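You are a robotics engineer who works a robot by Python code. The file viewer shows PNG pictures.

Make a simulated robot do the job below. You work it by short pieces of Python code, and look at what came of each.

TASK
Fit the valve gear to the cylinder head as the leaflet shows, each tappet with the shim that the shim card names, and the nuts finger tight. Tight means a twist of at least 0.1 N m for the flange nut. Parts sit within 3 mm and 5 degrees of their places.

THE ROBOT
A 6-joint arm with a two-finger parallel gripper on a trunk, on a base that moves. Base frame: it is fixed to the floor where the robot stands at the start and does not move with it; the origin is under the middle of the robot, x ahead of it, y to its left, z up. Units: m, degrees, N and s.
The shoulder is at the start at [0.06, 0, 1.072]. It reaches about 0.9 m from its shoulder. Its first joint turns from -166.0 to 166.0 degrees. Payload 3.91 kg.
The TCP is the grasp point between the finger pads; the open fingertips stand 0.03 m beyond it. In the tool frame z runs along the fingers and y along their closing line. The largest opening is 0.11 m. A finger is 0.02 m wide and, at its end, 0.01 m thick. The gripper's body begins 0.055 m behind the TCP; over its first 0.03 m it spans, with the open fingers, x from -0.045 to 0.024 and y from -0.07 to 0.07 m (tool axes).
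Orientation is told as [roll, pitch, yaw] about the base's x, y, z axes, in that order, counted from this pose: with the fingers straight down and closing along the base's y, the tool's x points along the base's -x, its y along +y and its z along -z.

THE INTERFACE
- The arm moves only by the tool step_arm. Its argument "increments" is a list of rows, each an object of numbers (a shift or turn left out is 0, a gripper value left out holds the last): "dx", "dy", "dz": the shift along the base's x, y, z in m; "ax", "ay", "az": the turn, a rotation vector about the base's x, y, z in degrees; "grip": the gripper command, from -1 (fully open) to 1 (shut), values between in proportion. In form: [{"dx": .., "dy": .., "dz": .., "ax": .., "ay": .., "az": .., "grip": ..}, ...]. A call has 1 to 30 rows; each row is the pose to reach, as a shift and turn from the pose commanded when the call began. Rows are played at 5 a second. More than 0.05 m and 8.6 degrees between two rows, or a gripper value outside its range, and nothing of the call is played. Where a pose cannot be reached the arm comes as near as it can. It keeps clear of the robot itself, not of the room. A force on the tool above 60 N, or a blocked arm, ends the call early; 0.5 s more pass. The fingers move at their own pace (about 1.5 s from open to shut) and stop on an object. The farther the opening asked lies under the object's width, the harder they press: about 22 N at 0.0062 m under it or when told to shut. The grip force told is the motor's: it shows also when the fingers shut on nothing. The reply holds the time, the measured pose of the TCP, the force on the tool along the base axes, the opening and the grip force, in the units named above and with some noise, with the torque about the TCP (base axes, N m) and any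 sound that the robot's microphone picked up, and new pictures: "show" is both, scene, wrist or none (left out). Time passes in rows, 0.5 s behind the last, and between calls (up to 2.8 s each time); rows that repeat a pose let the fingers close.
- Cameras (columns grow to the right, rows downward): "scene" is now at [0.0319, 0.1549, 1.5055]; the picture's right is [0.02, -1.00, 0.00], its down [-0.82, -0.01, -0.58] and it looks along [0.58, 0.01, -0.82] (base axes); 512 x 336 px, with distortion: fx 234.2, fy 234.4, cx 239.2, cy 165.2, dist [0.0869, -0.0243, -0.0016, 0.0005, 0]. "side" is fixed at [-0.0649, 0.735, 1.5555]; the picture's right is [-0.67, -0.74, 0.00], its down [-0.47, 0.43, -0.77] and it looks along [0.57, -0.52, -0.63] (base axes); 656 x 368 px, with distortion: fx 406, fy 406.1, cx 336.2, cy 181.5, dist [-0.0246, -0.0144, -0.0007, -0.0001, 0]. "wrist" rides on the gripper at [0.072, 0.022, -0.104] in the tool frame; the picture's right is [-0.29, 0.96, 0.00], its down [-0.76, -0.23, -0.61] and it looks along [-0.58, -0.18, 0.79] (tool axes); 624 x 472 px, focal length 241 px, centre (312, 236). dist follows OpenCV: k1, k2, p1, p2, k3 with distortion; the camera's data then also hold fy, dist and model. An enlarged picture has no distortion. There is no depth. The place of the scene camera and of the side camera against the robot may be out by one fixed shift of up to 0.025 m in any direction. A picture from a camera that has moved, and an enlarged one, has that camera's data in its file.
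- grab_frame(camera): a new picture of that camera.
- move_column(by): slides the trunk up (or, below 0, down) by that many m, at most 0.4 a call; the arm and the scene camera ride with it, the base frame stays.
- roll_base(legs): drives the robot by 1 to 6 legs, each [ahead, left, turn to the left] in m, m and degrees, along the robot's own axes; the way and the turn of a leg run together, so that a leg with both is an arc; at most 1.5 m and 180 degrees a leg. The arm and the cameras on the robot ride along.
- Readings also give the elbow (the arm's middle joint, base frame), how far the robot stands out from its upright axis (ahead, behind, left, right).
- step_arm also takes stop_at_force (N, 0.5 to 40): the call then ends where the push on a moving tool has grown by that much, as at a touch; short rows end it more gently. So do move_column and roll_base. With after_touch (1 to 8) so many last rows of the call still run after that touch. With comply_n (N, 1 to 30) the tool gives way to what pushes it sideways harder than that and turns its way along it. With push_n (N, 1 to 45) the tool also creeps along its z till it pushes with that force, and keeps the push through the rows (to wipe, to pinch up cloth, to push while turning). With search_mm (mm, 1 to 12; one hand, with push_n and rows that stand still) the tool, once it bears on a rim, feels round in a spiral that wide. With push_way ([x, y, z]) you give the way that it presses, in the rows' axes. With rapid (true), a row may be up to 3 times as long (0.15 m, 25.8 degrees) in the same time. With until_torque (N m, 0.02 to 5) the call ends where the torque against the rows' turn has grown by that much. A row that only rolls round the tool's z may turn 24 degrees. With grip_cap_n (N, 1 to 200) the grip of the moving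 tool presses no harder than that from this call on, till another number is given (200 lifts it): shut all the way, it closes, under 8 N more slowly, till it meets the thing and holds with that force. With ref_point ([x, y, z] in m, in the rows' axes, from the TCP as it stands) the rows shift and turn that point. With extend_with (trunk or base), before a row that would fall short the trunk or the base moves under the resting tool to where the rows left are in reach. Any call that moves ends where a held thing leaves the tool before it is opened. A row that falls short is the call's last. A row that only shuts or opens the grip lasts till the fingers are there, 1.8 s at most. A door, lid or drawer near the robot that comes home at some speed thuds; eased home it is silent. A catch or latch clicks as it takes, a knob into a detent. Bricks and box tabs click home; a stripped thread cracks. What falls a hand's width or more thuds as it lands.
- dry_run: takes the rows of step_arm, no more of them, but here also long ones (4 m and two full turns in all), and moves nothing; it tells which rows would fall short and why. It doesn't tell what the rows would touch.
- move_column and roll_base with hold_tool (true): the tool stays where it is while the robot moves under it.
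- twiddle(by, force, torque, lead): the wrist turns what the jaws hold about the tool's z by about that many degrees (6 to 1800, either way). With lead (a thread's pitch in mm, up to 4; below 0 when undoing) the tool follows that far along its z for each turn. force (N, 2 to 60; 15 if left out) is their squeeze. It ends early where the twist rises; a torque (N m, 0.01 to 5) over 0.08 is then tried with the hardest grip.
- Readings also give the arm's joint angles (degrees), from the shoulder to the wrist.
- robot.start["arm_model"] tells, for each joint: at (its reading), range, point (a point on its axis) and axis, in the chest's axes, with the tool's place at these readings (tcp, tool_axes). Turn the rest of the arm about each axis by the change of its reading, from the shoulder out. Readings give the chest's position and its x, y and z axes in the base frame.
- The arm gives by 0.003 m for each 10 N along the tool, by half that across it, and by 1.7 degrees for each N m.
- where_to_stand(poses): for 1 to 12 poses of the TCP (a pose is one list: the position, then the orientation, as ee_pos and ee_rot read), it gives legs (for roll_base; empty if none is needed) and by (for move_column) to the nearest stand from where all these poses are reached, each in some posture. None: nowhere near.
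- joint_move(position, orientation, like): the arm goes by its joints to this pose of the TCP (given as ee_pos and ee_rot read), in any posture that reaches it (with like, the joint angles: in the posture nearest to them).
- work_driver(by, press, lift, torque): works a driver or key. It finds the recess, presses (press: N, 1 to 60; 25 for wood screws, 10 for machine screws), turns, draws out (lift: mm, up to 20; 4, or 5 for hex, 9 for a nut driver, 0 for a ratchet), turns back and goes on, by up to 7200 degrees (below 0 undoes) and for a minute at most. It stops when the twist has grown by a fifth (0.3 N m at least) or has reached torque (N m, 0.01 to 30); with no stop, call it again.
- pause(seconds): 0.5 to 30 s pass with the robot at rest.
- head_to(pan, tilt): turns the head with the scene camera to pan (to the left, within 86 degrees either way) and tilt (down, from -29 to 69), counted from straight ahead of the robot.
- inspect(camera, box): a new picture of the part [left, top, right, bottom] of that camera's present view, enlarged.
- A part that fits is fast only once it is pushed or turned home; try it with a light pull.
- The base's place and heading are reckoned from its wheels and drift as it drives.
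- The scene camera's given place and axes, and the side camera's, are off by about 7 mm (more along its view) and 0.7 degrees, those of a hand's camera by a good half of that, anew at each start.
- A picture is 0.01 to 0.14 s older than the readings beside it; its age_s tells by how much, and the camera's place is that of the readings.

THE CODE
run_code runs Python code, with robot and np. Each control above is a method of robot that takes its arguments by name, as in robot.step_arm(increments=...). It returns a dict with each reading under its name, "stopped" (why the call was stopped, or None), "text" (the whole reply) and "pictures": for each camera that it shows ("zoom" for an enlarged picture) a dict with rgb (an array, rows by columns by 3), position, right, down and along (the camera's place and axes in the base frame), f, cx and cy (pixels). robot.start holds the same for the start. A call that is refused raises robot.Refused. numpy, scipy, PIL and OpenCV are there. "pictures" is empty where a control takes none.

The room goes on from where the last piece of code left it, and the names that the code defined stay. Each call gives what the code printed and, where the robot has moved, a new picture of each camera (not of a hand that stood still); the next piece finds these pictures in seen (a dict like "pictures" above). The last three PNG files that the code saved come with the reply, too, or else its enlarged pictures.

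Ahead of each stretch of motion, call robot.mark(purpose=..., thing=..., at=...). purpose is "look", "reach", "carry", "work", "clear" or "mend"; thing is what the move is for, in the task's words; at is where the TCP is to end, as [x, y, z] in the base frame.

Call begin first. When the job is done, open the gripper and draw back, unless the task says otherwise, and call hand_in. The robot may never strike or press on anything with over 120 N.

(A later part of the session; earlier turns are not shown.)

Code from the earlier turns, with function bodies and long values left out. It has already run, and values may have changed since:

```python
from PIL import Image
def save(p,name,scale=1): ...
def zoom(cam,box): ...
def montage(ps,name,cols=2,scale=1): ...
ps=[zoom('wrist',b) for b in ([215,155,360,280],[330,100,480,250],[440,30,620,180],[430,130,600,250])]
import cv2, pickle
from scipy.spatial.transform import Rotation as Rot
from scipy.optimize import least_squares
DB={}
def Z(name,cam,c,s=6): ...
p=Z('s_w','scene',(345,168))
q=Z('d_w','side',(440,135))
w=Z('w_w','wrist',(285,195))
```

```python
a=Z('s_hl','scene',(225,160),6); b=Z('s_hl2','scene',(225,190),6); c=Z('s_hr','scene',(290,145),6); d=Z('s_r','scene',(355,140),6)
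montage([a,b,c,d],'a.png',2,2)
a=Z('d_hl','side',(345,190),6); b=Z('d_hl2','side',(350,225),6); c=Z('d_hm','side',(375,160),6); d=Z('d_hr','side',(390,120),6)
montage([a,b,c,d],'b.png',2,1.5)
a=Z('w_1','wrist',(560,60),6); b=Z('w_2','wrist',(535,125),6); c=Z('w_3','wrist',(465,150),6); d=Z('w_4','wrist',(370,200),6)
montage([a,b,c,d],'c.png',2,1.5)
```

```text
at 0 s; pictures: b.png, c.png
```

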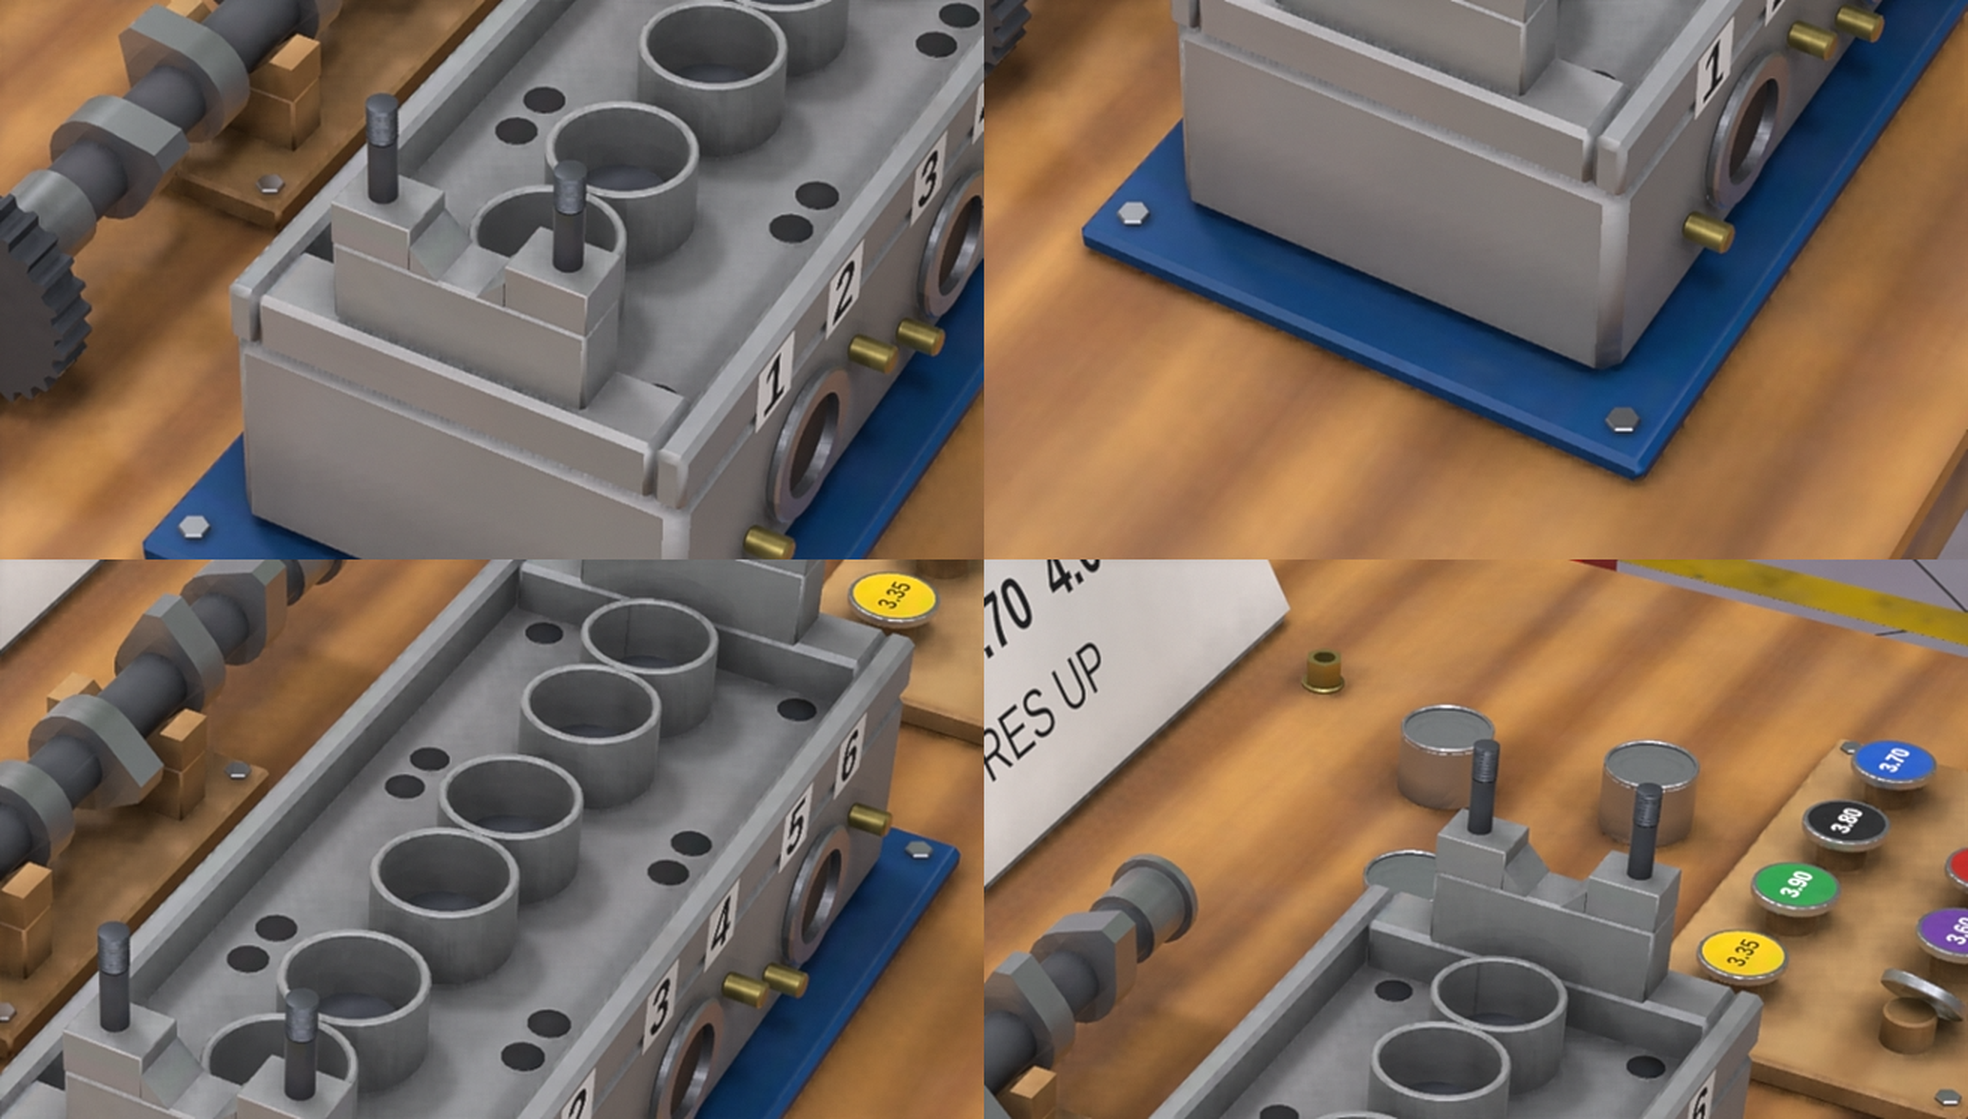

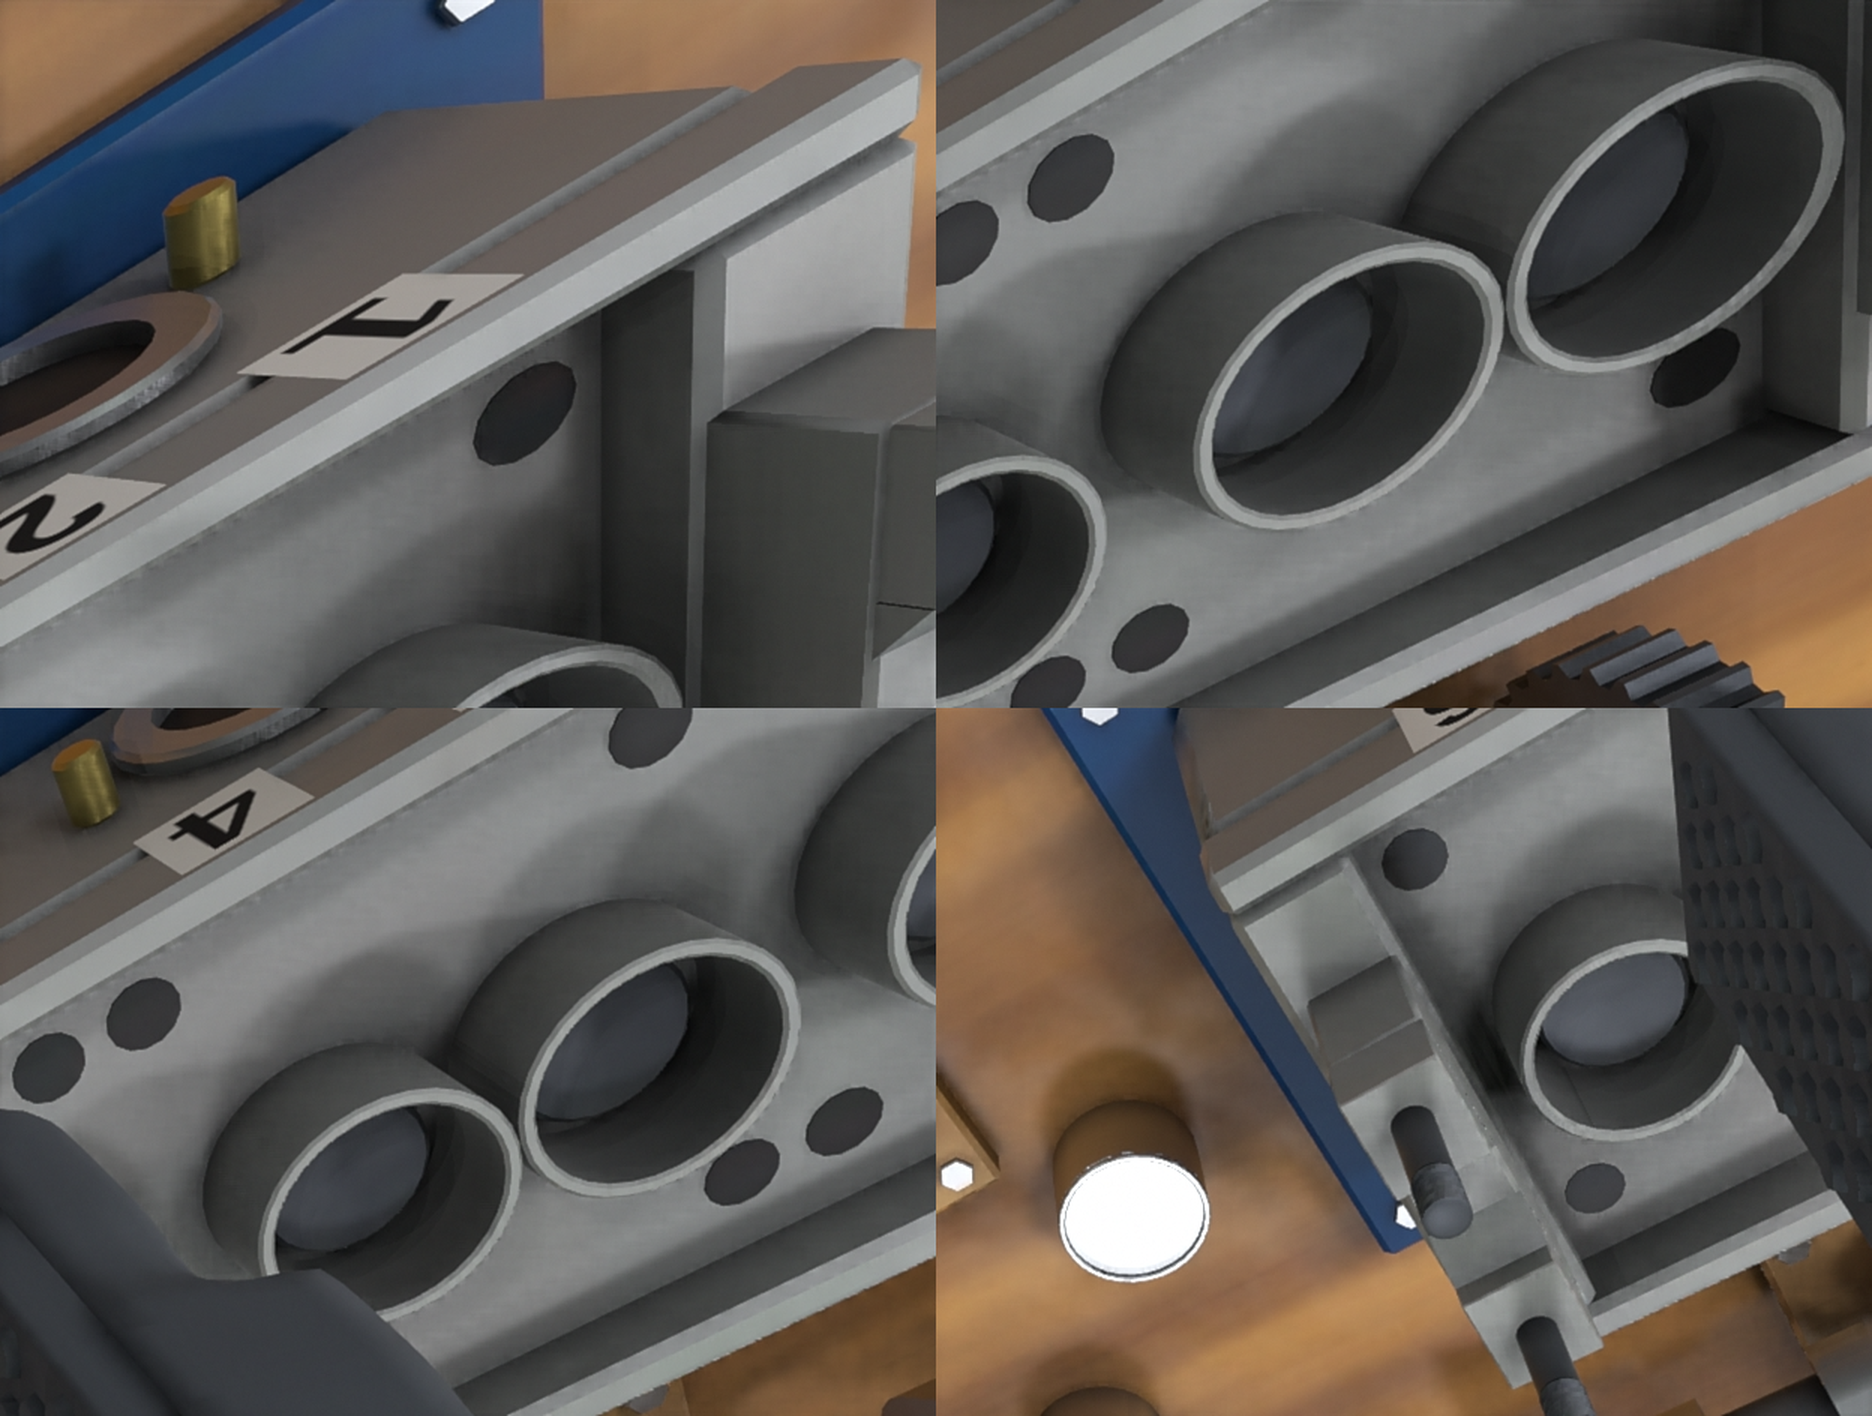

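View /workdir/runs/start0/a.png

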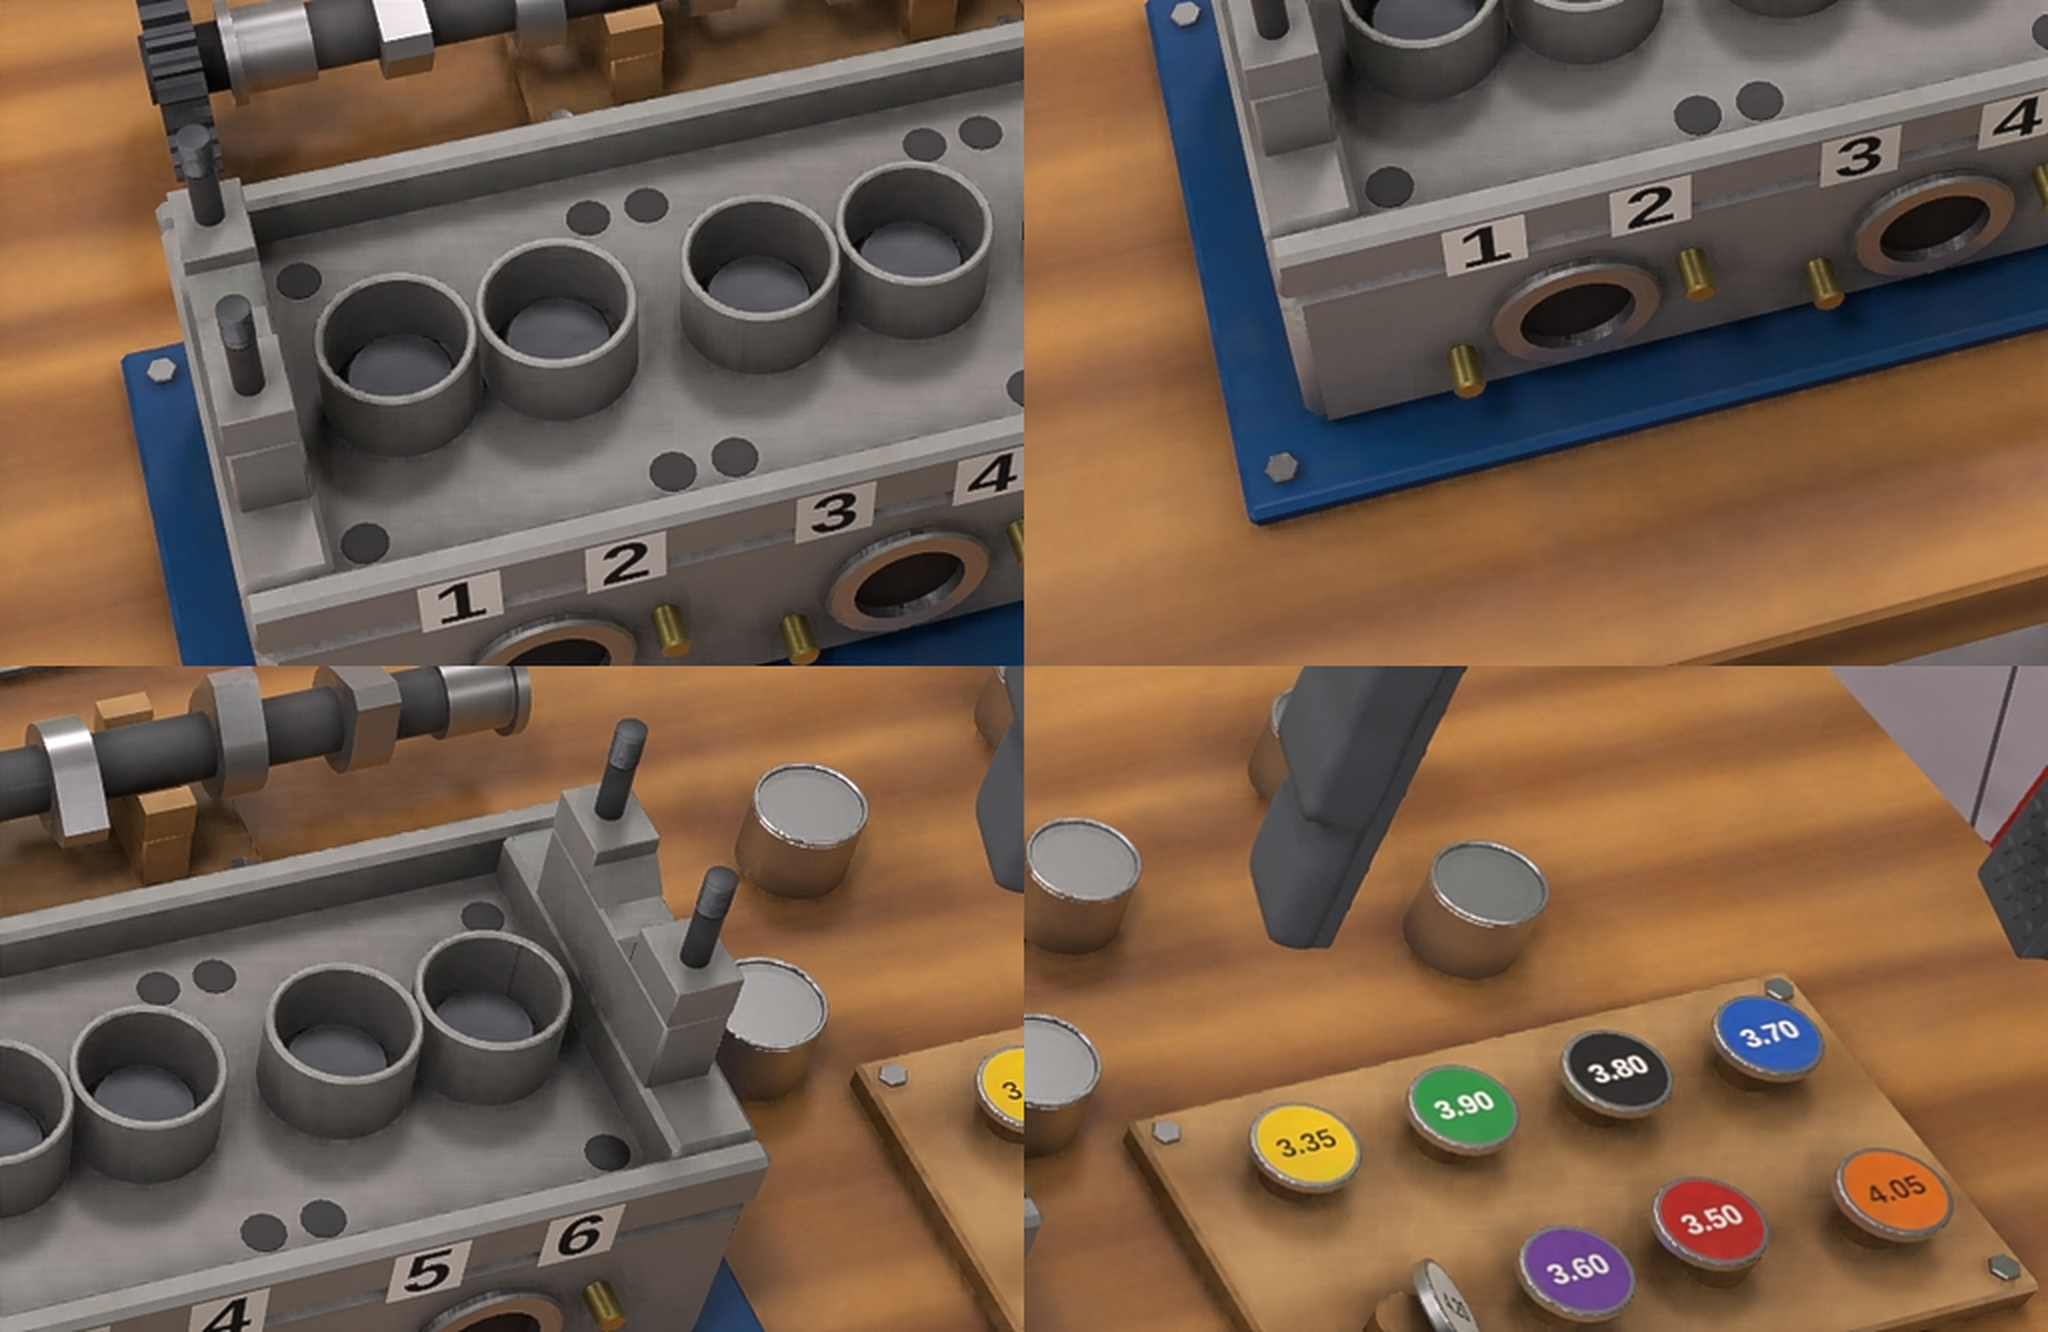

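```python
OBS=[]  # (picture, point name, u, v, sigma px)
def refine_dark(p,u,v,rad):
    g=cv2.GaussianBlur(np.asarray(p['rgb']).astype(np.float32).mean(2),(0,0),0.8)
    H,W=g.shape; yy,xx=np.mgrid[:H,:W]
    d=np.hypot(xx-u,yy-v)
    inner=np.median(g[d<rad*0.3]); outer=np.median(g[(d>rad*1.25)&(d<rad*1.6)])
    m=((g<(inner+outer)/2)&(d<rad*1.5)).astype(np.uint8)
    m=cv2.morphologyEx(m,cv2.MORPH_OPEN,np.ones((3,3),np.uint8))
    n,lab=cv2.connectedComponents(m); l=lab[int(round(v)),int(round(u))]
    if l==0: return u,v
    mm=lab==l; uu,vv=xx[mm].mean(),yy[mm].mean()
    return (uu,vv) if np.hypot(uu-u,vv-v)<1.5 else (u,v)
def add(pic,sc,off,pts,sig=0.7):
    p=DB[pic]
    for n,(u,v) in pts.items():
        u=(u-off[0]+0.5)/sc-0.5; v=(v-off[1]+0.5)/sc-0.5
        OBS.append([pic,n,u,v,sig])
add('s_w',2,(0,0),dict(A=(441,433),B=(256,134),PNR=(108,417),yellow=(395,147),green=(551,110),black=(705,74),blue=(855,40),purple=(665,272),red=(798,222)))
add('d_w',2,(0,0),dict(A=(687,538),D=(933,171),PNR=(447,683),yellow=(414,347),green=(485,257),black=(552,172),blue=(616,92),purple=(706,317),red=(743,234),orange=(828,145),SRF=(73,72),SRN=(289,130),Tb=(293,96),N6=(286,498)))
add('w_w',2,(0,0),dict(A=(679,194),B=(1048,682),yellow=(843,698),green=(610,835),purple=(389,586),red=(208,733)))
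add('s_hl',2,(0,0),dict(F1=(298,281),F2=(588,217),F3=(646,205),F4=(924,144),F5=(980,132),N1=(365,543),N2=(673,471),N3=(735,457),PFL=(161,370),SLF=(194,135),SLN=(234,306),B1=(395,337),B2=(557,302),B3=(759,258),B4=(914,223)))
add('s_hl2',2,(1024,0),dict(PNL=(1281,467),N1=(1389,187),N2=(1697,115),N3=(1759,101)))
add('s_hr',2,(0,666),dict(F4=(157,988),F5=(213,976),F6=(482,917),N4=(264,1232),N5=(323,1219),N6=(607,1152),SRF=(631,728),SRN=(721,877),B4=(148,1065),B5=(343,1019),B6=(493,985),B=(892,1074),Ta=(811,803)))
add('s_r',2,(1024,666),dict(B=(1166,1131),C=(1779,988),D=(2004,1266),yellow=(1305,1143),green=(1463,1105),black=(1617,1069),blue=(1768,1035),purple=(1577,1268),red=(1711,1219),orange=(1894,1190),Ta=(1084,858),Tb=(1489,882)))
add('d_hl',1.5,(0,0),dict(F2=(516,130),F3=(544,100),N2=(791,228),N3=(817,195),N4=(936,44),SLF=(381,103),SLN=(570,171),PFL=(194,526),B2=(622,150),B3=(713,48)))
add('d_hl2',1.5,(984,0),dict(PFL=(1133,212),PNL=(1623,418)))
add('d_hm',1.5,(0,559.5),dict(F2=(248,958),F3=(276,927),F4=(405,786),F5=(429,759),F6=(544,633),N2=(523,1056),N3=(549,1023),N4=(667,872),N5=(691,843),N6=(796,709),PNR=(918,849),B2=(354,978),B3=(444,875),B4=(511,797),B5=(590,704),B6=(650,636)))
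add('d_hr',1.5,(984,559.5),dict(F6=(1393,990),N6=(1646,1066),SRF=(1486,746),SRN=(1648,790),Tb=(1651,765)))
add('w_1',1.5,(0,0),dict(N1=(525,413)),1.2)
add('w_2',1.5,(936,0),dict(N2=(1071,178),F1=(1694,367),F2=(1150,637)),1.2)
add('w_3',1.5,(0,708),dict(N4=(143,1014),N5=(48,1067),F2=(844,1120),F3=(741,1171)),1.0)
add('w_4',1.5,(936,708),dict(N6=(1414,859),F6=(1594,1188),B=(956,1175),SRN=(1447,1216)),1.0)
CAL={'scene':np.zeros(6),'side':np.zeros(6),'wrist':np.zeros(6)}  # shift & rotvec in camera axes
def camof(p,cal=None):
    cal=CAL if cal is None else cal
    R=np.stack([p['right'],p['down'],p['along']],1); U,S,Vt=np.linalg.svd(R); R=U@Vt
    c=cal[p['cam']]
    return np.asarray(p['position'])+R@c[:3], R@Rot.from_rotvec(c[3:]).as_matrix()
def proj(p,X,cal=None):
    C,R=camof(p,cal); Y=(np.asarray(X)-C)@R
    x=Y[...,0]/Y[...,2]; y=Y[...,1]/Y[...,2]
    if 'dist' in p:
        k1,k2,p1,p2,k3=p['dist']; r2=x*x+y*y; k=1+k1*r2+k2*r2*r2
        x,y=x*k+2*p1*x*y+p2*(r2+2*x*x), y*k+p1*(r2+2*y*y)+2*p2*x*y
    return np.stack([p['f']*x+p['cx'],p.get('fy',p['f'])*y+p['cy']],-1)
def ray(p,u,v,cal=None):
    C,R=camof(p,cal); d=R@np.array([(u-p['cx'])/p['f'],(v-p['cy'])/p['f'],1]); return C,d/np.linalg.norm(d)
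def onz(p,u,v,z):
    C,d=ray(p,u,v); return C+d*(z-C[2])/d[2]
def tri(rays):
    A=np.zeros((3,3));b=np.zeros(3)
    for C,d in rays: M=np.eye(3)-np.outer(d,d);A+=M;b+=M@C
    return np.linalg.solve(A,b)
PT={}
names=sorted({o[1] for o in OBS})
names=[n for n in names if len({DB[o[0]]['cam'] for o in OBS if o[1]==n})>1]
X0=np.array([tri([ray(DB[o[0]],o[2],o[3]) for o in OBS if o[1]==n]) for n in names])
ob=[o for o in OBS if o[1] in names]
levels=[[n for n in names if n[0] in 'FN' and len(n)==2],['PFL','PNL','PNR'],['SLF','SLN','SRF','SRN'],['yellow','green','black','blue','purple','orange']]
def res(x):
    cal={'scene':x[:6],'side':x[6:12],'wrist':x[12:18]}; X=x[18:].reshape(-1,3); r=[]
    for o in ob: r+=list((proj(DB[o[0]],X[names.index(o[1])],cal)-o[2:4])/o[4])
    r+=list(x[:3]/0.014)+list(x[6:9]/0.014)+list(x[12:15]/0.003)+list(x[3:6]/0.009)+list(x[9:12]/0.009)+list(x[15:18]/0.005)
    for L in levels:
        z=X[[names.index(n) for n in L],2]; r+=list((z-z.mean())/0.0003)
    return np.array(r)
s=least_squares(res,np.r_[np.zeros(18),X0.ravel()],x_scale=0.001)
x=s.x; CAL.update(scene=x[:6],side=x[6:12],wrist=x[12:18])
np.set_printoptions(precision=4,suppress=True,linewidth=150)
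print(CAL,np.sqrt(np.mean(s.fun[:2*len(ob)]**2)))
for n,X in zip(names,x[18:].reshape(-1,3)): PT[n]=X; print(n,X)
for o,e in zip(ob,s.fun[:2*len(ob)].reshape(-1,2)):
    if np.abs(e).max()>1.5: print(o[:2],e)
for k,pic in (('scene','s_w'),('side','d_w'),('wrist','w_w')): print(k,camof(DB[pic])[0]-DB[pic]['position'])
```

```text
{'scene': array([-0.0047,  0.0058, -0.0043,  0.0025, -0.0013, -0.0011]), 'side': array([ 0.0039,  0.003 ,  0.0034, -0.0027, -0.0003,  0.01  ]), 'wrist': array([ 0.0001,  0.0005,  0.0001, -0.004 , -0.0016, -0.0024])} 0.3264947214491869
A [ 0.4349 -0.1434  0.8776]
B [ 0.5366 -0.1131  0.8773]
B2 [0.4387 0.1972 0.9636]
B3 [0.4535 0.1479 0.9633]
B4 [0.465  0.1092 0.964 ]
B5 [0.4805 0.0596 0.9642]
B6 [0.492  0.0208 0.9645]
D [ 0.493  -0.3357  0.877 ]
F1 [0.4612 0.2652 0.9416]
F2 [0.4832 0.192  0.9417]
F3 [0.4878 0.177  0.9416]
F4 [0.5098 0.1038 0.9417]
F5 [0.5144 0.0888 0.9416]
F6 [0.5366 0.0153 0.9415]
N1 [0.3823 0.2416 0.9416]
N2 [0.4043 0.1683 0.9417]
N3 [0.4088 0.1533 0.9416]
N4 [0.4311 0.08   0.9416]
N5 [0.4354 0.0649 0.9416]
N6 [ 0.4576 -0.0084  0.9416]
PFL [0.4799 0.3128 0.8759]
PNL [0.3407 0.271  0.876 ]
PNR [ 0.4393 -0.056   0.8759]
SLF [0.4414 0.2783 1.0209]
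SLN [0.3924 0.2637 1.0209]
SRF [ 0.5271 -0.007   1.021 ]
SRN [ 0.4782 -0.0216  1.021 ]
Tb [ 0.6232 -0.2217  0.8907]
black [ 0.5495 -0.239   0.8918]
blue [ 0.5632 -0.2858  0.8918]
green [ 0.5356 -0.192   0.8917]
orange [ 0.5074 -0.3032  0.8918]
purple [ 0.4789 -0.2088  0.8919]
red [ 0.4965 -0.2498  0.8916]
yellow [ 0.521  -0.1447  0.8918]
['s_hr', 'B6'] [0.0933 1.6181]
scene [-0.0073  0.0046  0.0002]
side [-0.0021 -0.0033 -0.0045]
wrist [ 0.0004 -0.0001  0.0002]
at 0 s; pictures: none, as the robot has not moved
```

```python
a=Z('s_l1','scene',(130,162),6); b=Z('s_l2','scene',(130,205),6); c=Z('s_c1','scene',(225,130),6); d=Z('s_c2','scene',(272,125),6)
montage([a,b,c,d],'a1.png',2,2)
a=Z('d_l1','side',(245,258),6); b=Z('d_l2','side',(295,305),6); c=Z('d_c1','side',(300,178),6); d=Z('d_c2','side',(335,143),6)
montage([a,b,c,d],'b1.png',2,1.5)
```

```text
at 0 s; pictures: b1.png
```

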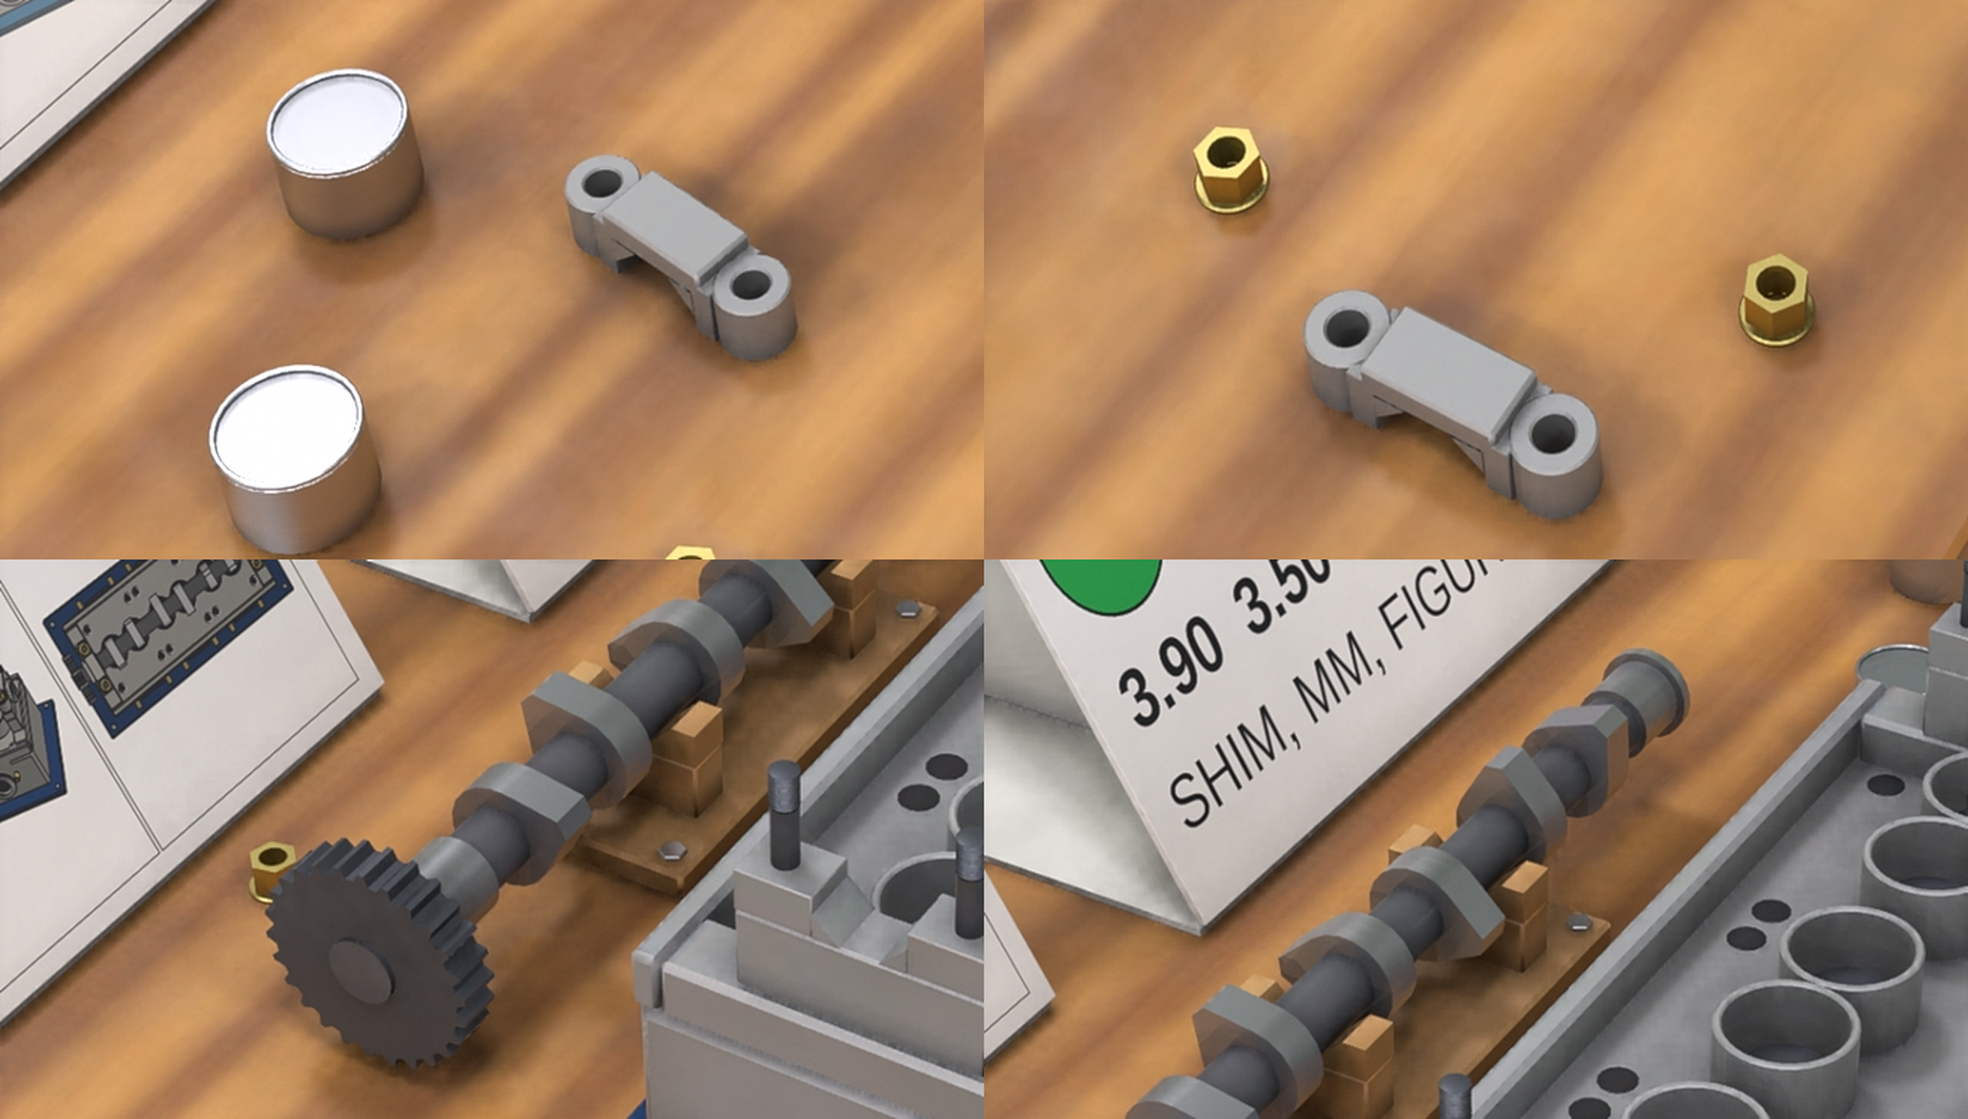

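View /workdir/runs/start0/a1.png

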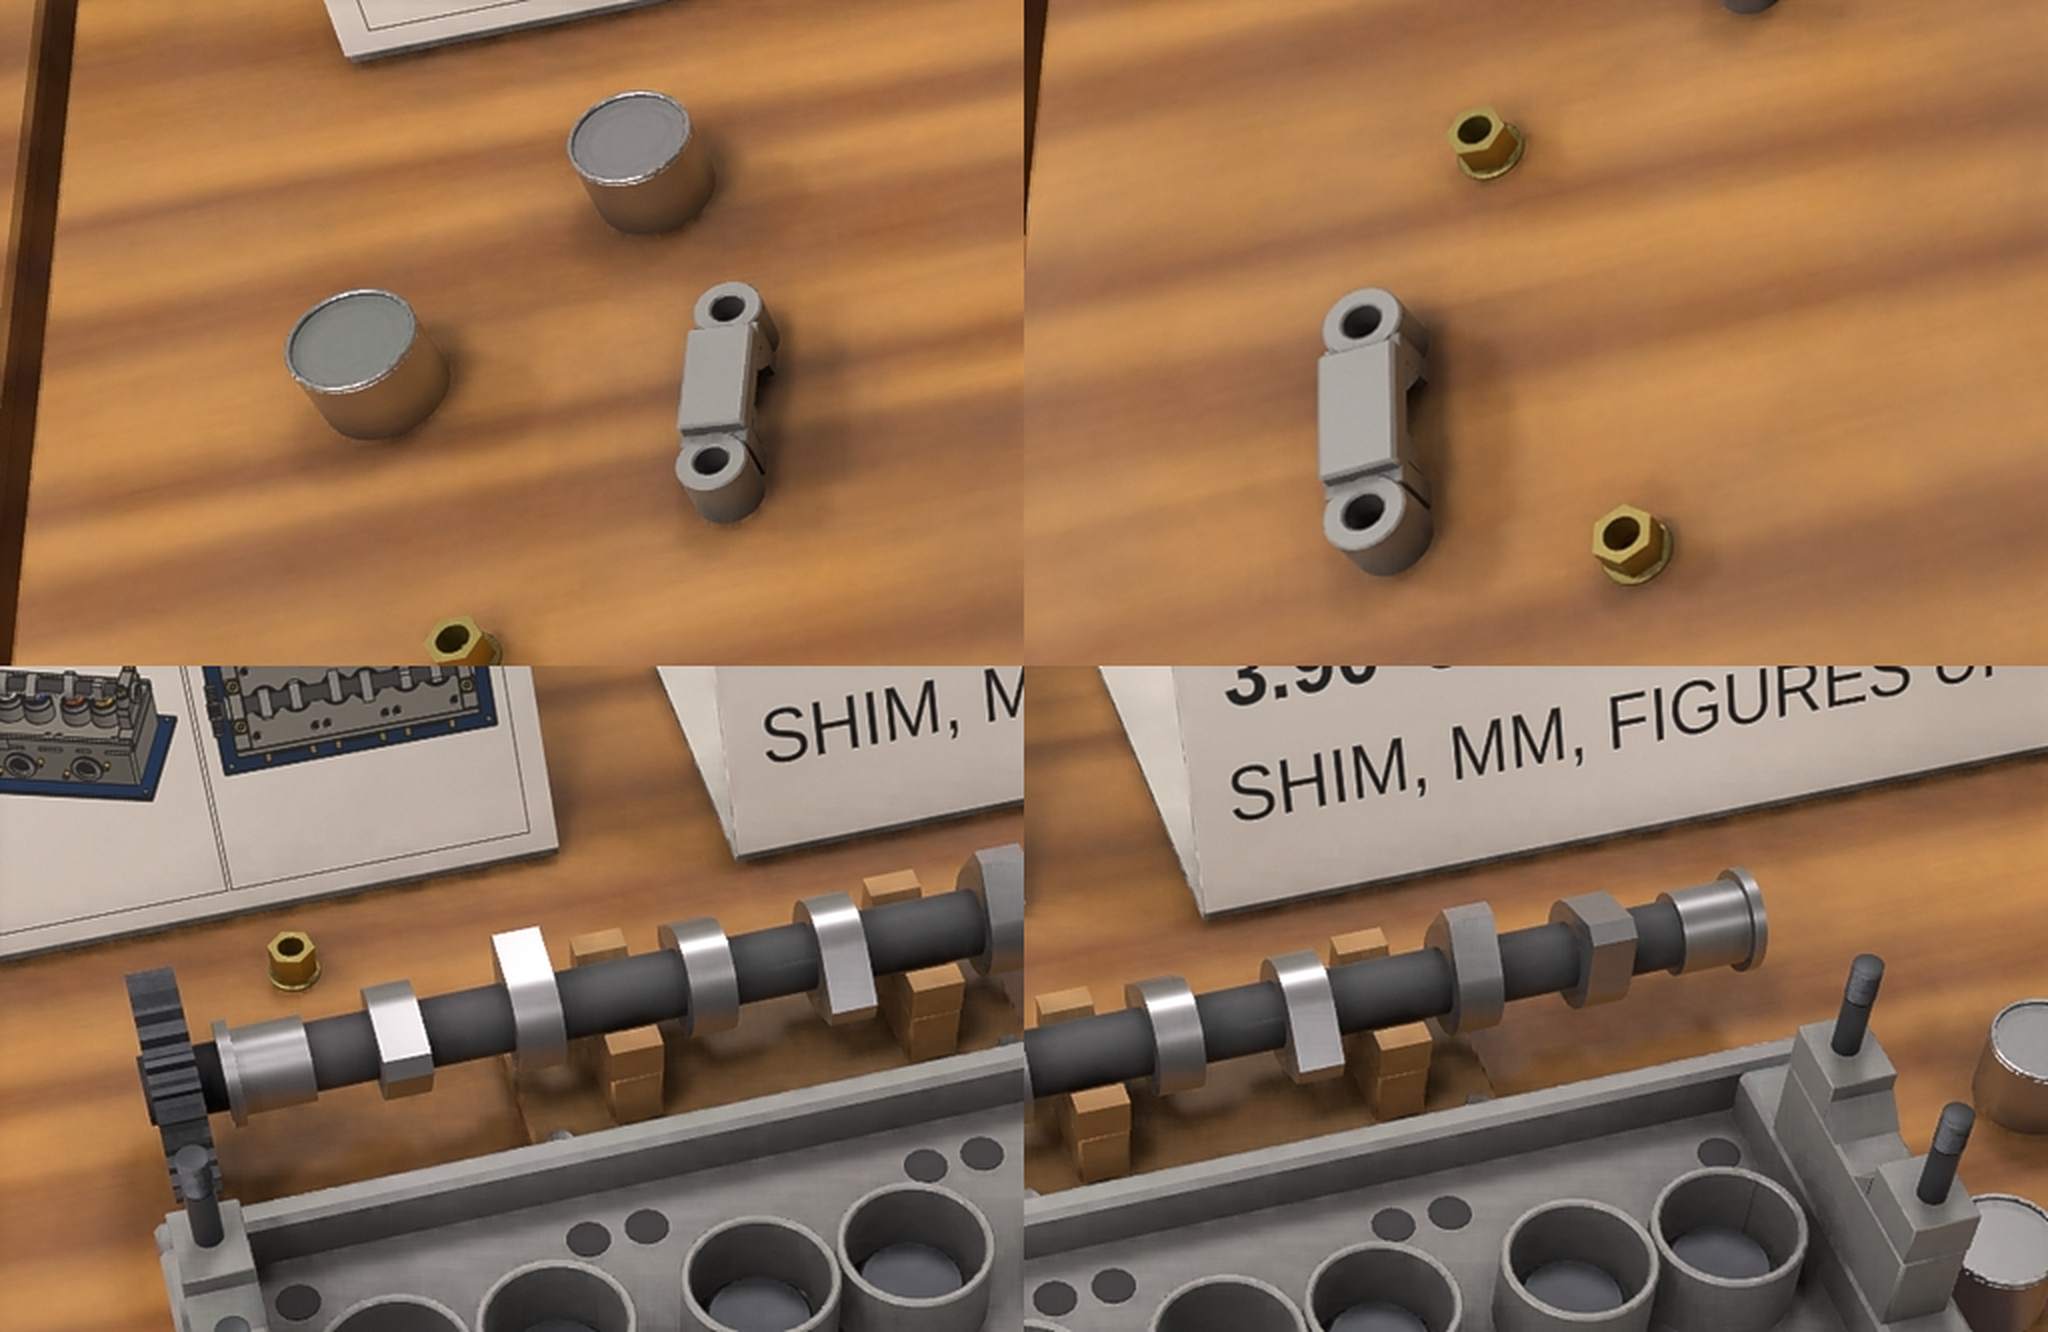

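```python
add('s_l1',2,(0,0),dict(Te=(630,138),Tf=(351,340),CA1=(728,309),CA2=(710,460)))
add('s_l2',2,(1024,0),dict(nut1=(1474,129),nut2=(1622,533),CB1=(1361,322),CB2=(1363,513)))
add('s_c1',2,(0,666),dict(nut3=(291,946),LC=(557,850),CC=(737,857)))
add('d_l1',1.5,(0,0),dict(Te=(338,122),Tf=(287,428),CA1=(602,183),CA2=(751,284)))
add('d_l2',1.5,(984,0),dict(nut1=(1226,153),nut2=(1775,283),CB1=(1346,328),CB2=(1553,434)))
add('d_c1',1.5,(0,559.5),dict(nut3=(273,858),LC=(383,686),CC=(528,614)))
add('w_4',1.5,(936,708),dict(Td=(1134,1218)),1.0)
add('s_hr',2,(0,666),dict(Td=(770,1004)),1.5)
add('d_hr',1.5,(984,559.5),dict(Tc=(1447,727),nut4=(1324,657)))
levels+= [['Te','Tf','Tb','Td'],['nut1','nut2','nut3'],['B2','B3','B4','B5','B6'],['CA1','CA2','CB1','CB2']]
def BA(verbose=True,wp=(0.003,0.005)):
    global names,ob
    def key(o): return (DB[o[0]]['cam'],)+(tuple(np.round(DB[o[0]]['position'],2)) if DB[o[0]]['cam']=='wrist' else ())
    names=sorted({o[1] for o in OBS}); names=[n for n in names if len({key(o) for o in OBS if o[1]==n})>1]
    ob=[o for o in OBS if o[1] in names]
    X0=np.array([tri([ray(DB[o[0]],o[2],o[3]) for o in OBS if o[1]==n]) for n in names])
    pics=sorted({o[0] for o in ob}); G=[]
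    for pc in pics:
        oo=[o for o in ob if o[0]==pc]; G.append((pc,np.array([names.index(o[1]) for o in oo]),np.array([o[2:4] for o in oo]),np.array([o[4] for o in oo])))
    LV=[[names.index(n) for n in L if n in names] for L in levels]
    def res(x):
        cal={'scene':x[:6],'side':x[6:12],'wrist':x[12:18]}; X=x[18:].reshape(-1,3); r=[]
        for pc,ix,uv,sg in G: r.append(((proj(DB[pc],X[ix],cal)-uv)/sg[:,None]).ravel())
        r+=[x[:3]/0.014,x[6:9]/0.014,x[12:15]/wp[0],x[3:6]/0.009,x[9:12]/0.009,x[15:18]/wp[1]]
        for L in LV: z=X[L,2]; r.append((z-z.mean())/0.0003)
        return np.concatenate(r)
    s=least_squares(res,np.r_[CAL['scene'],CAL['side'],CAL['wrist'],X0.ravel()],x_scale=0.001)
    x=s.x; CAL.update(scene=x[:6],side=x[6:12],wrist=x[12:18])
    for n,X in zip(names,x[18:].reshape(-1,3)): PT[n]=X
    k=0
    for pc,ix,uv,sg in G:
        e=s.fun[k:k+2*len(ix)].reshape(-1,2); k+=2*len(ix)
        for i,ee in zip(ix,e):
            if np.abs(ee).max()>2: print('res',pc,names[i],ee)
    print(CAL,np.sqrt(np.mean(s.fun[:k]**2)))
    return s
s=BA()
for n in names:
    if n[0] in 'TCnL' or n in('B2','B6'): print(n,PT[n])
a=Z('s_g','scene',(365,112),4); b=Z('d_g','side',(490,45),4); c=Z('w_f1','wrist',(190,255),4); d=Z('w_f2','wrist',(455,195),4)
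montage([a,b,c,d],'a.png',2,1.5)
```

```text
{'scene': array([-0.0042,  0.0058, -0.0048,  0.0023, -0.0025, -0.0008]), 'side': array([ 0.0035,  0.0028,  0.0037, -0.0029,  0.0001,  0.0102]), 'wrist': array([ 0.0001,  0.0004,  0.0001, -0.0034, -0.0011, -0.0021])} 0.3599326234718938
B2 [0.4385 0.1975 0.9639]
B6 [0.4921 0.0207 0.9641]
CA1 [0.4841 0.4631 0.8838]
CA2 [0.4336 0.4553 0.884 ]
CB1 [0.3242 0.52   0.8838]
CB2 [0.2755 0.5038 0.8838]
CC [0.7031 0.1541 0.8696]
LC [0.7035 0.2127 0.8707]
Tb [ 0.6226 -0.2211  0.891 ]
Td [ 0.5506 -0.0756  0.891 ]
Te [0.539  0.5021 0.891 ]
Tf [0.4662 0.5592 0.891 ]
nut1 [0.3811 0.5113 0.8782]
nut2 [0.2738 0.4446 0.8781]
nut3 [0.6502 0.2934 0.8781]
at 0 s; pictures: a.png
```

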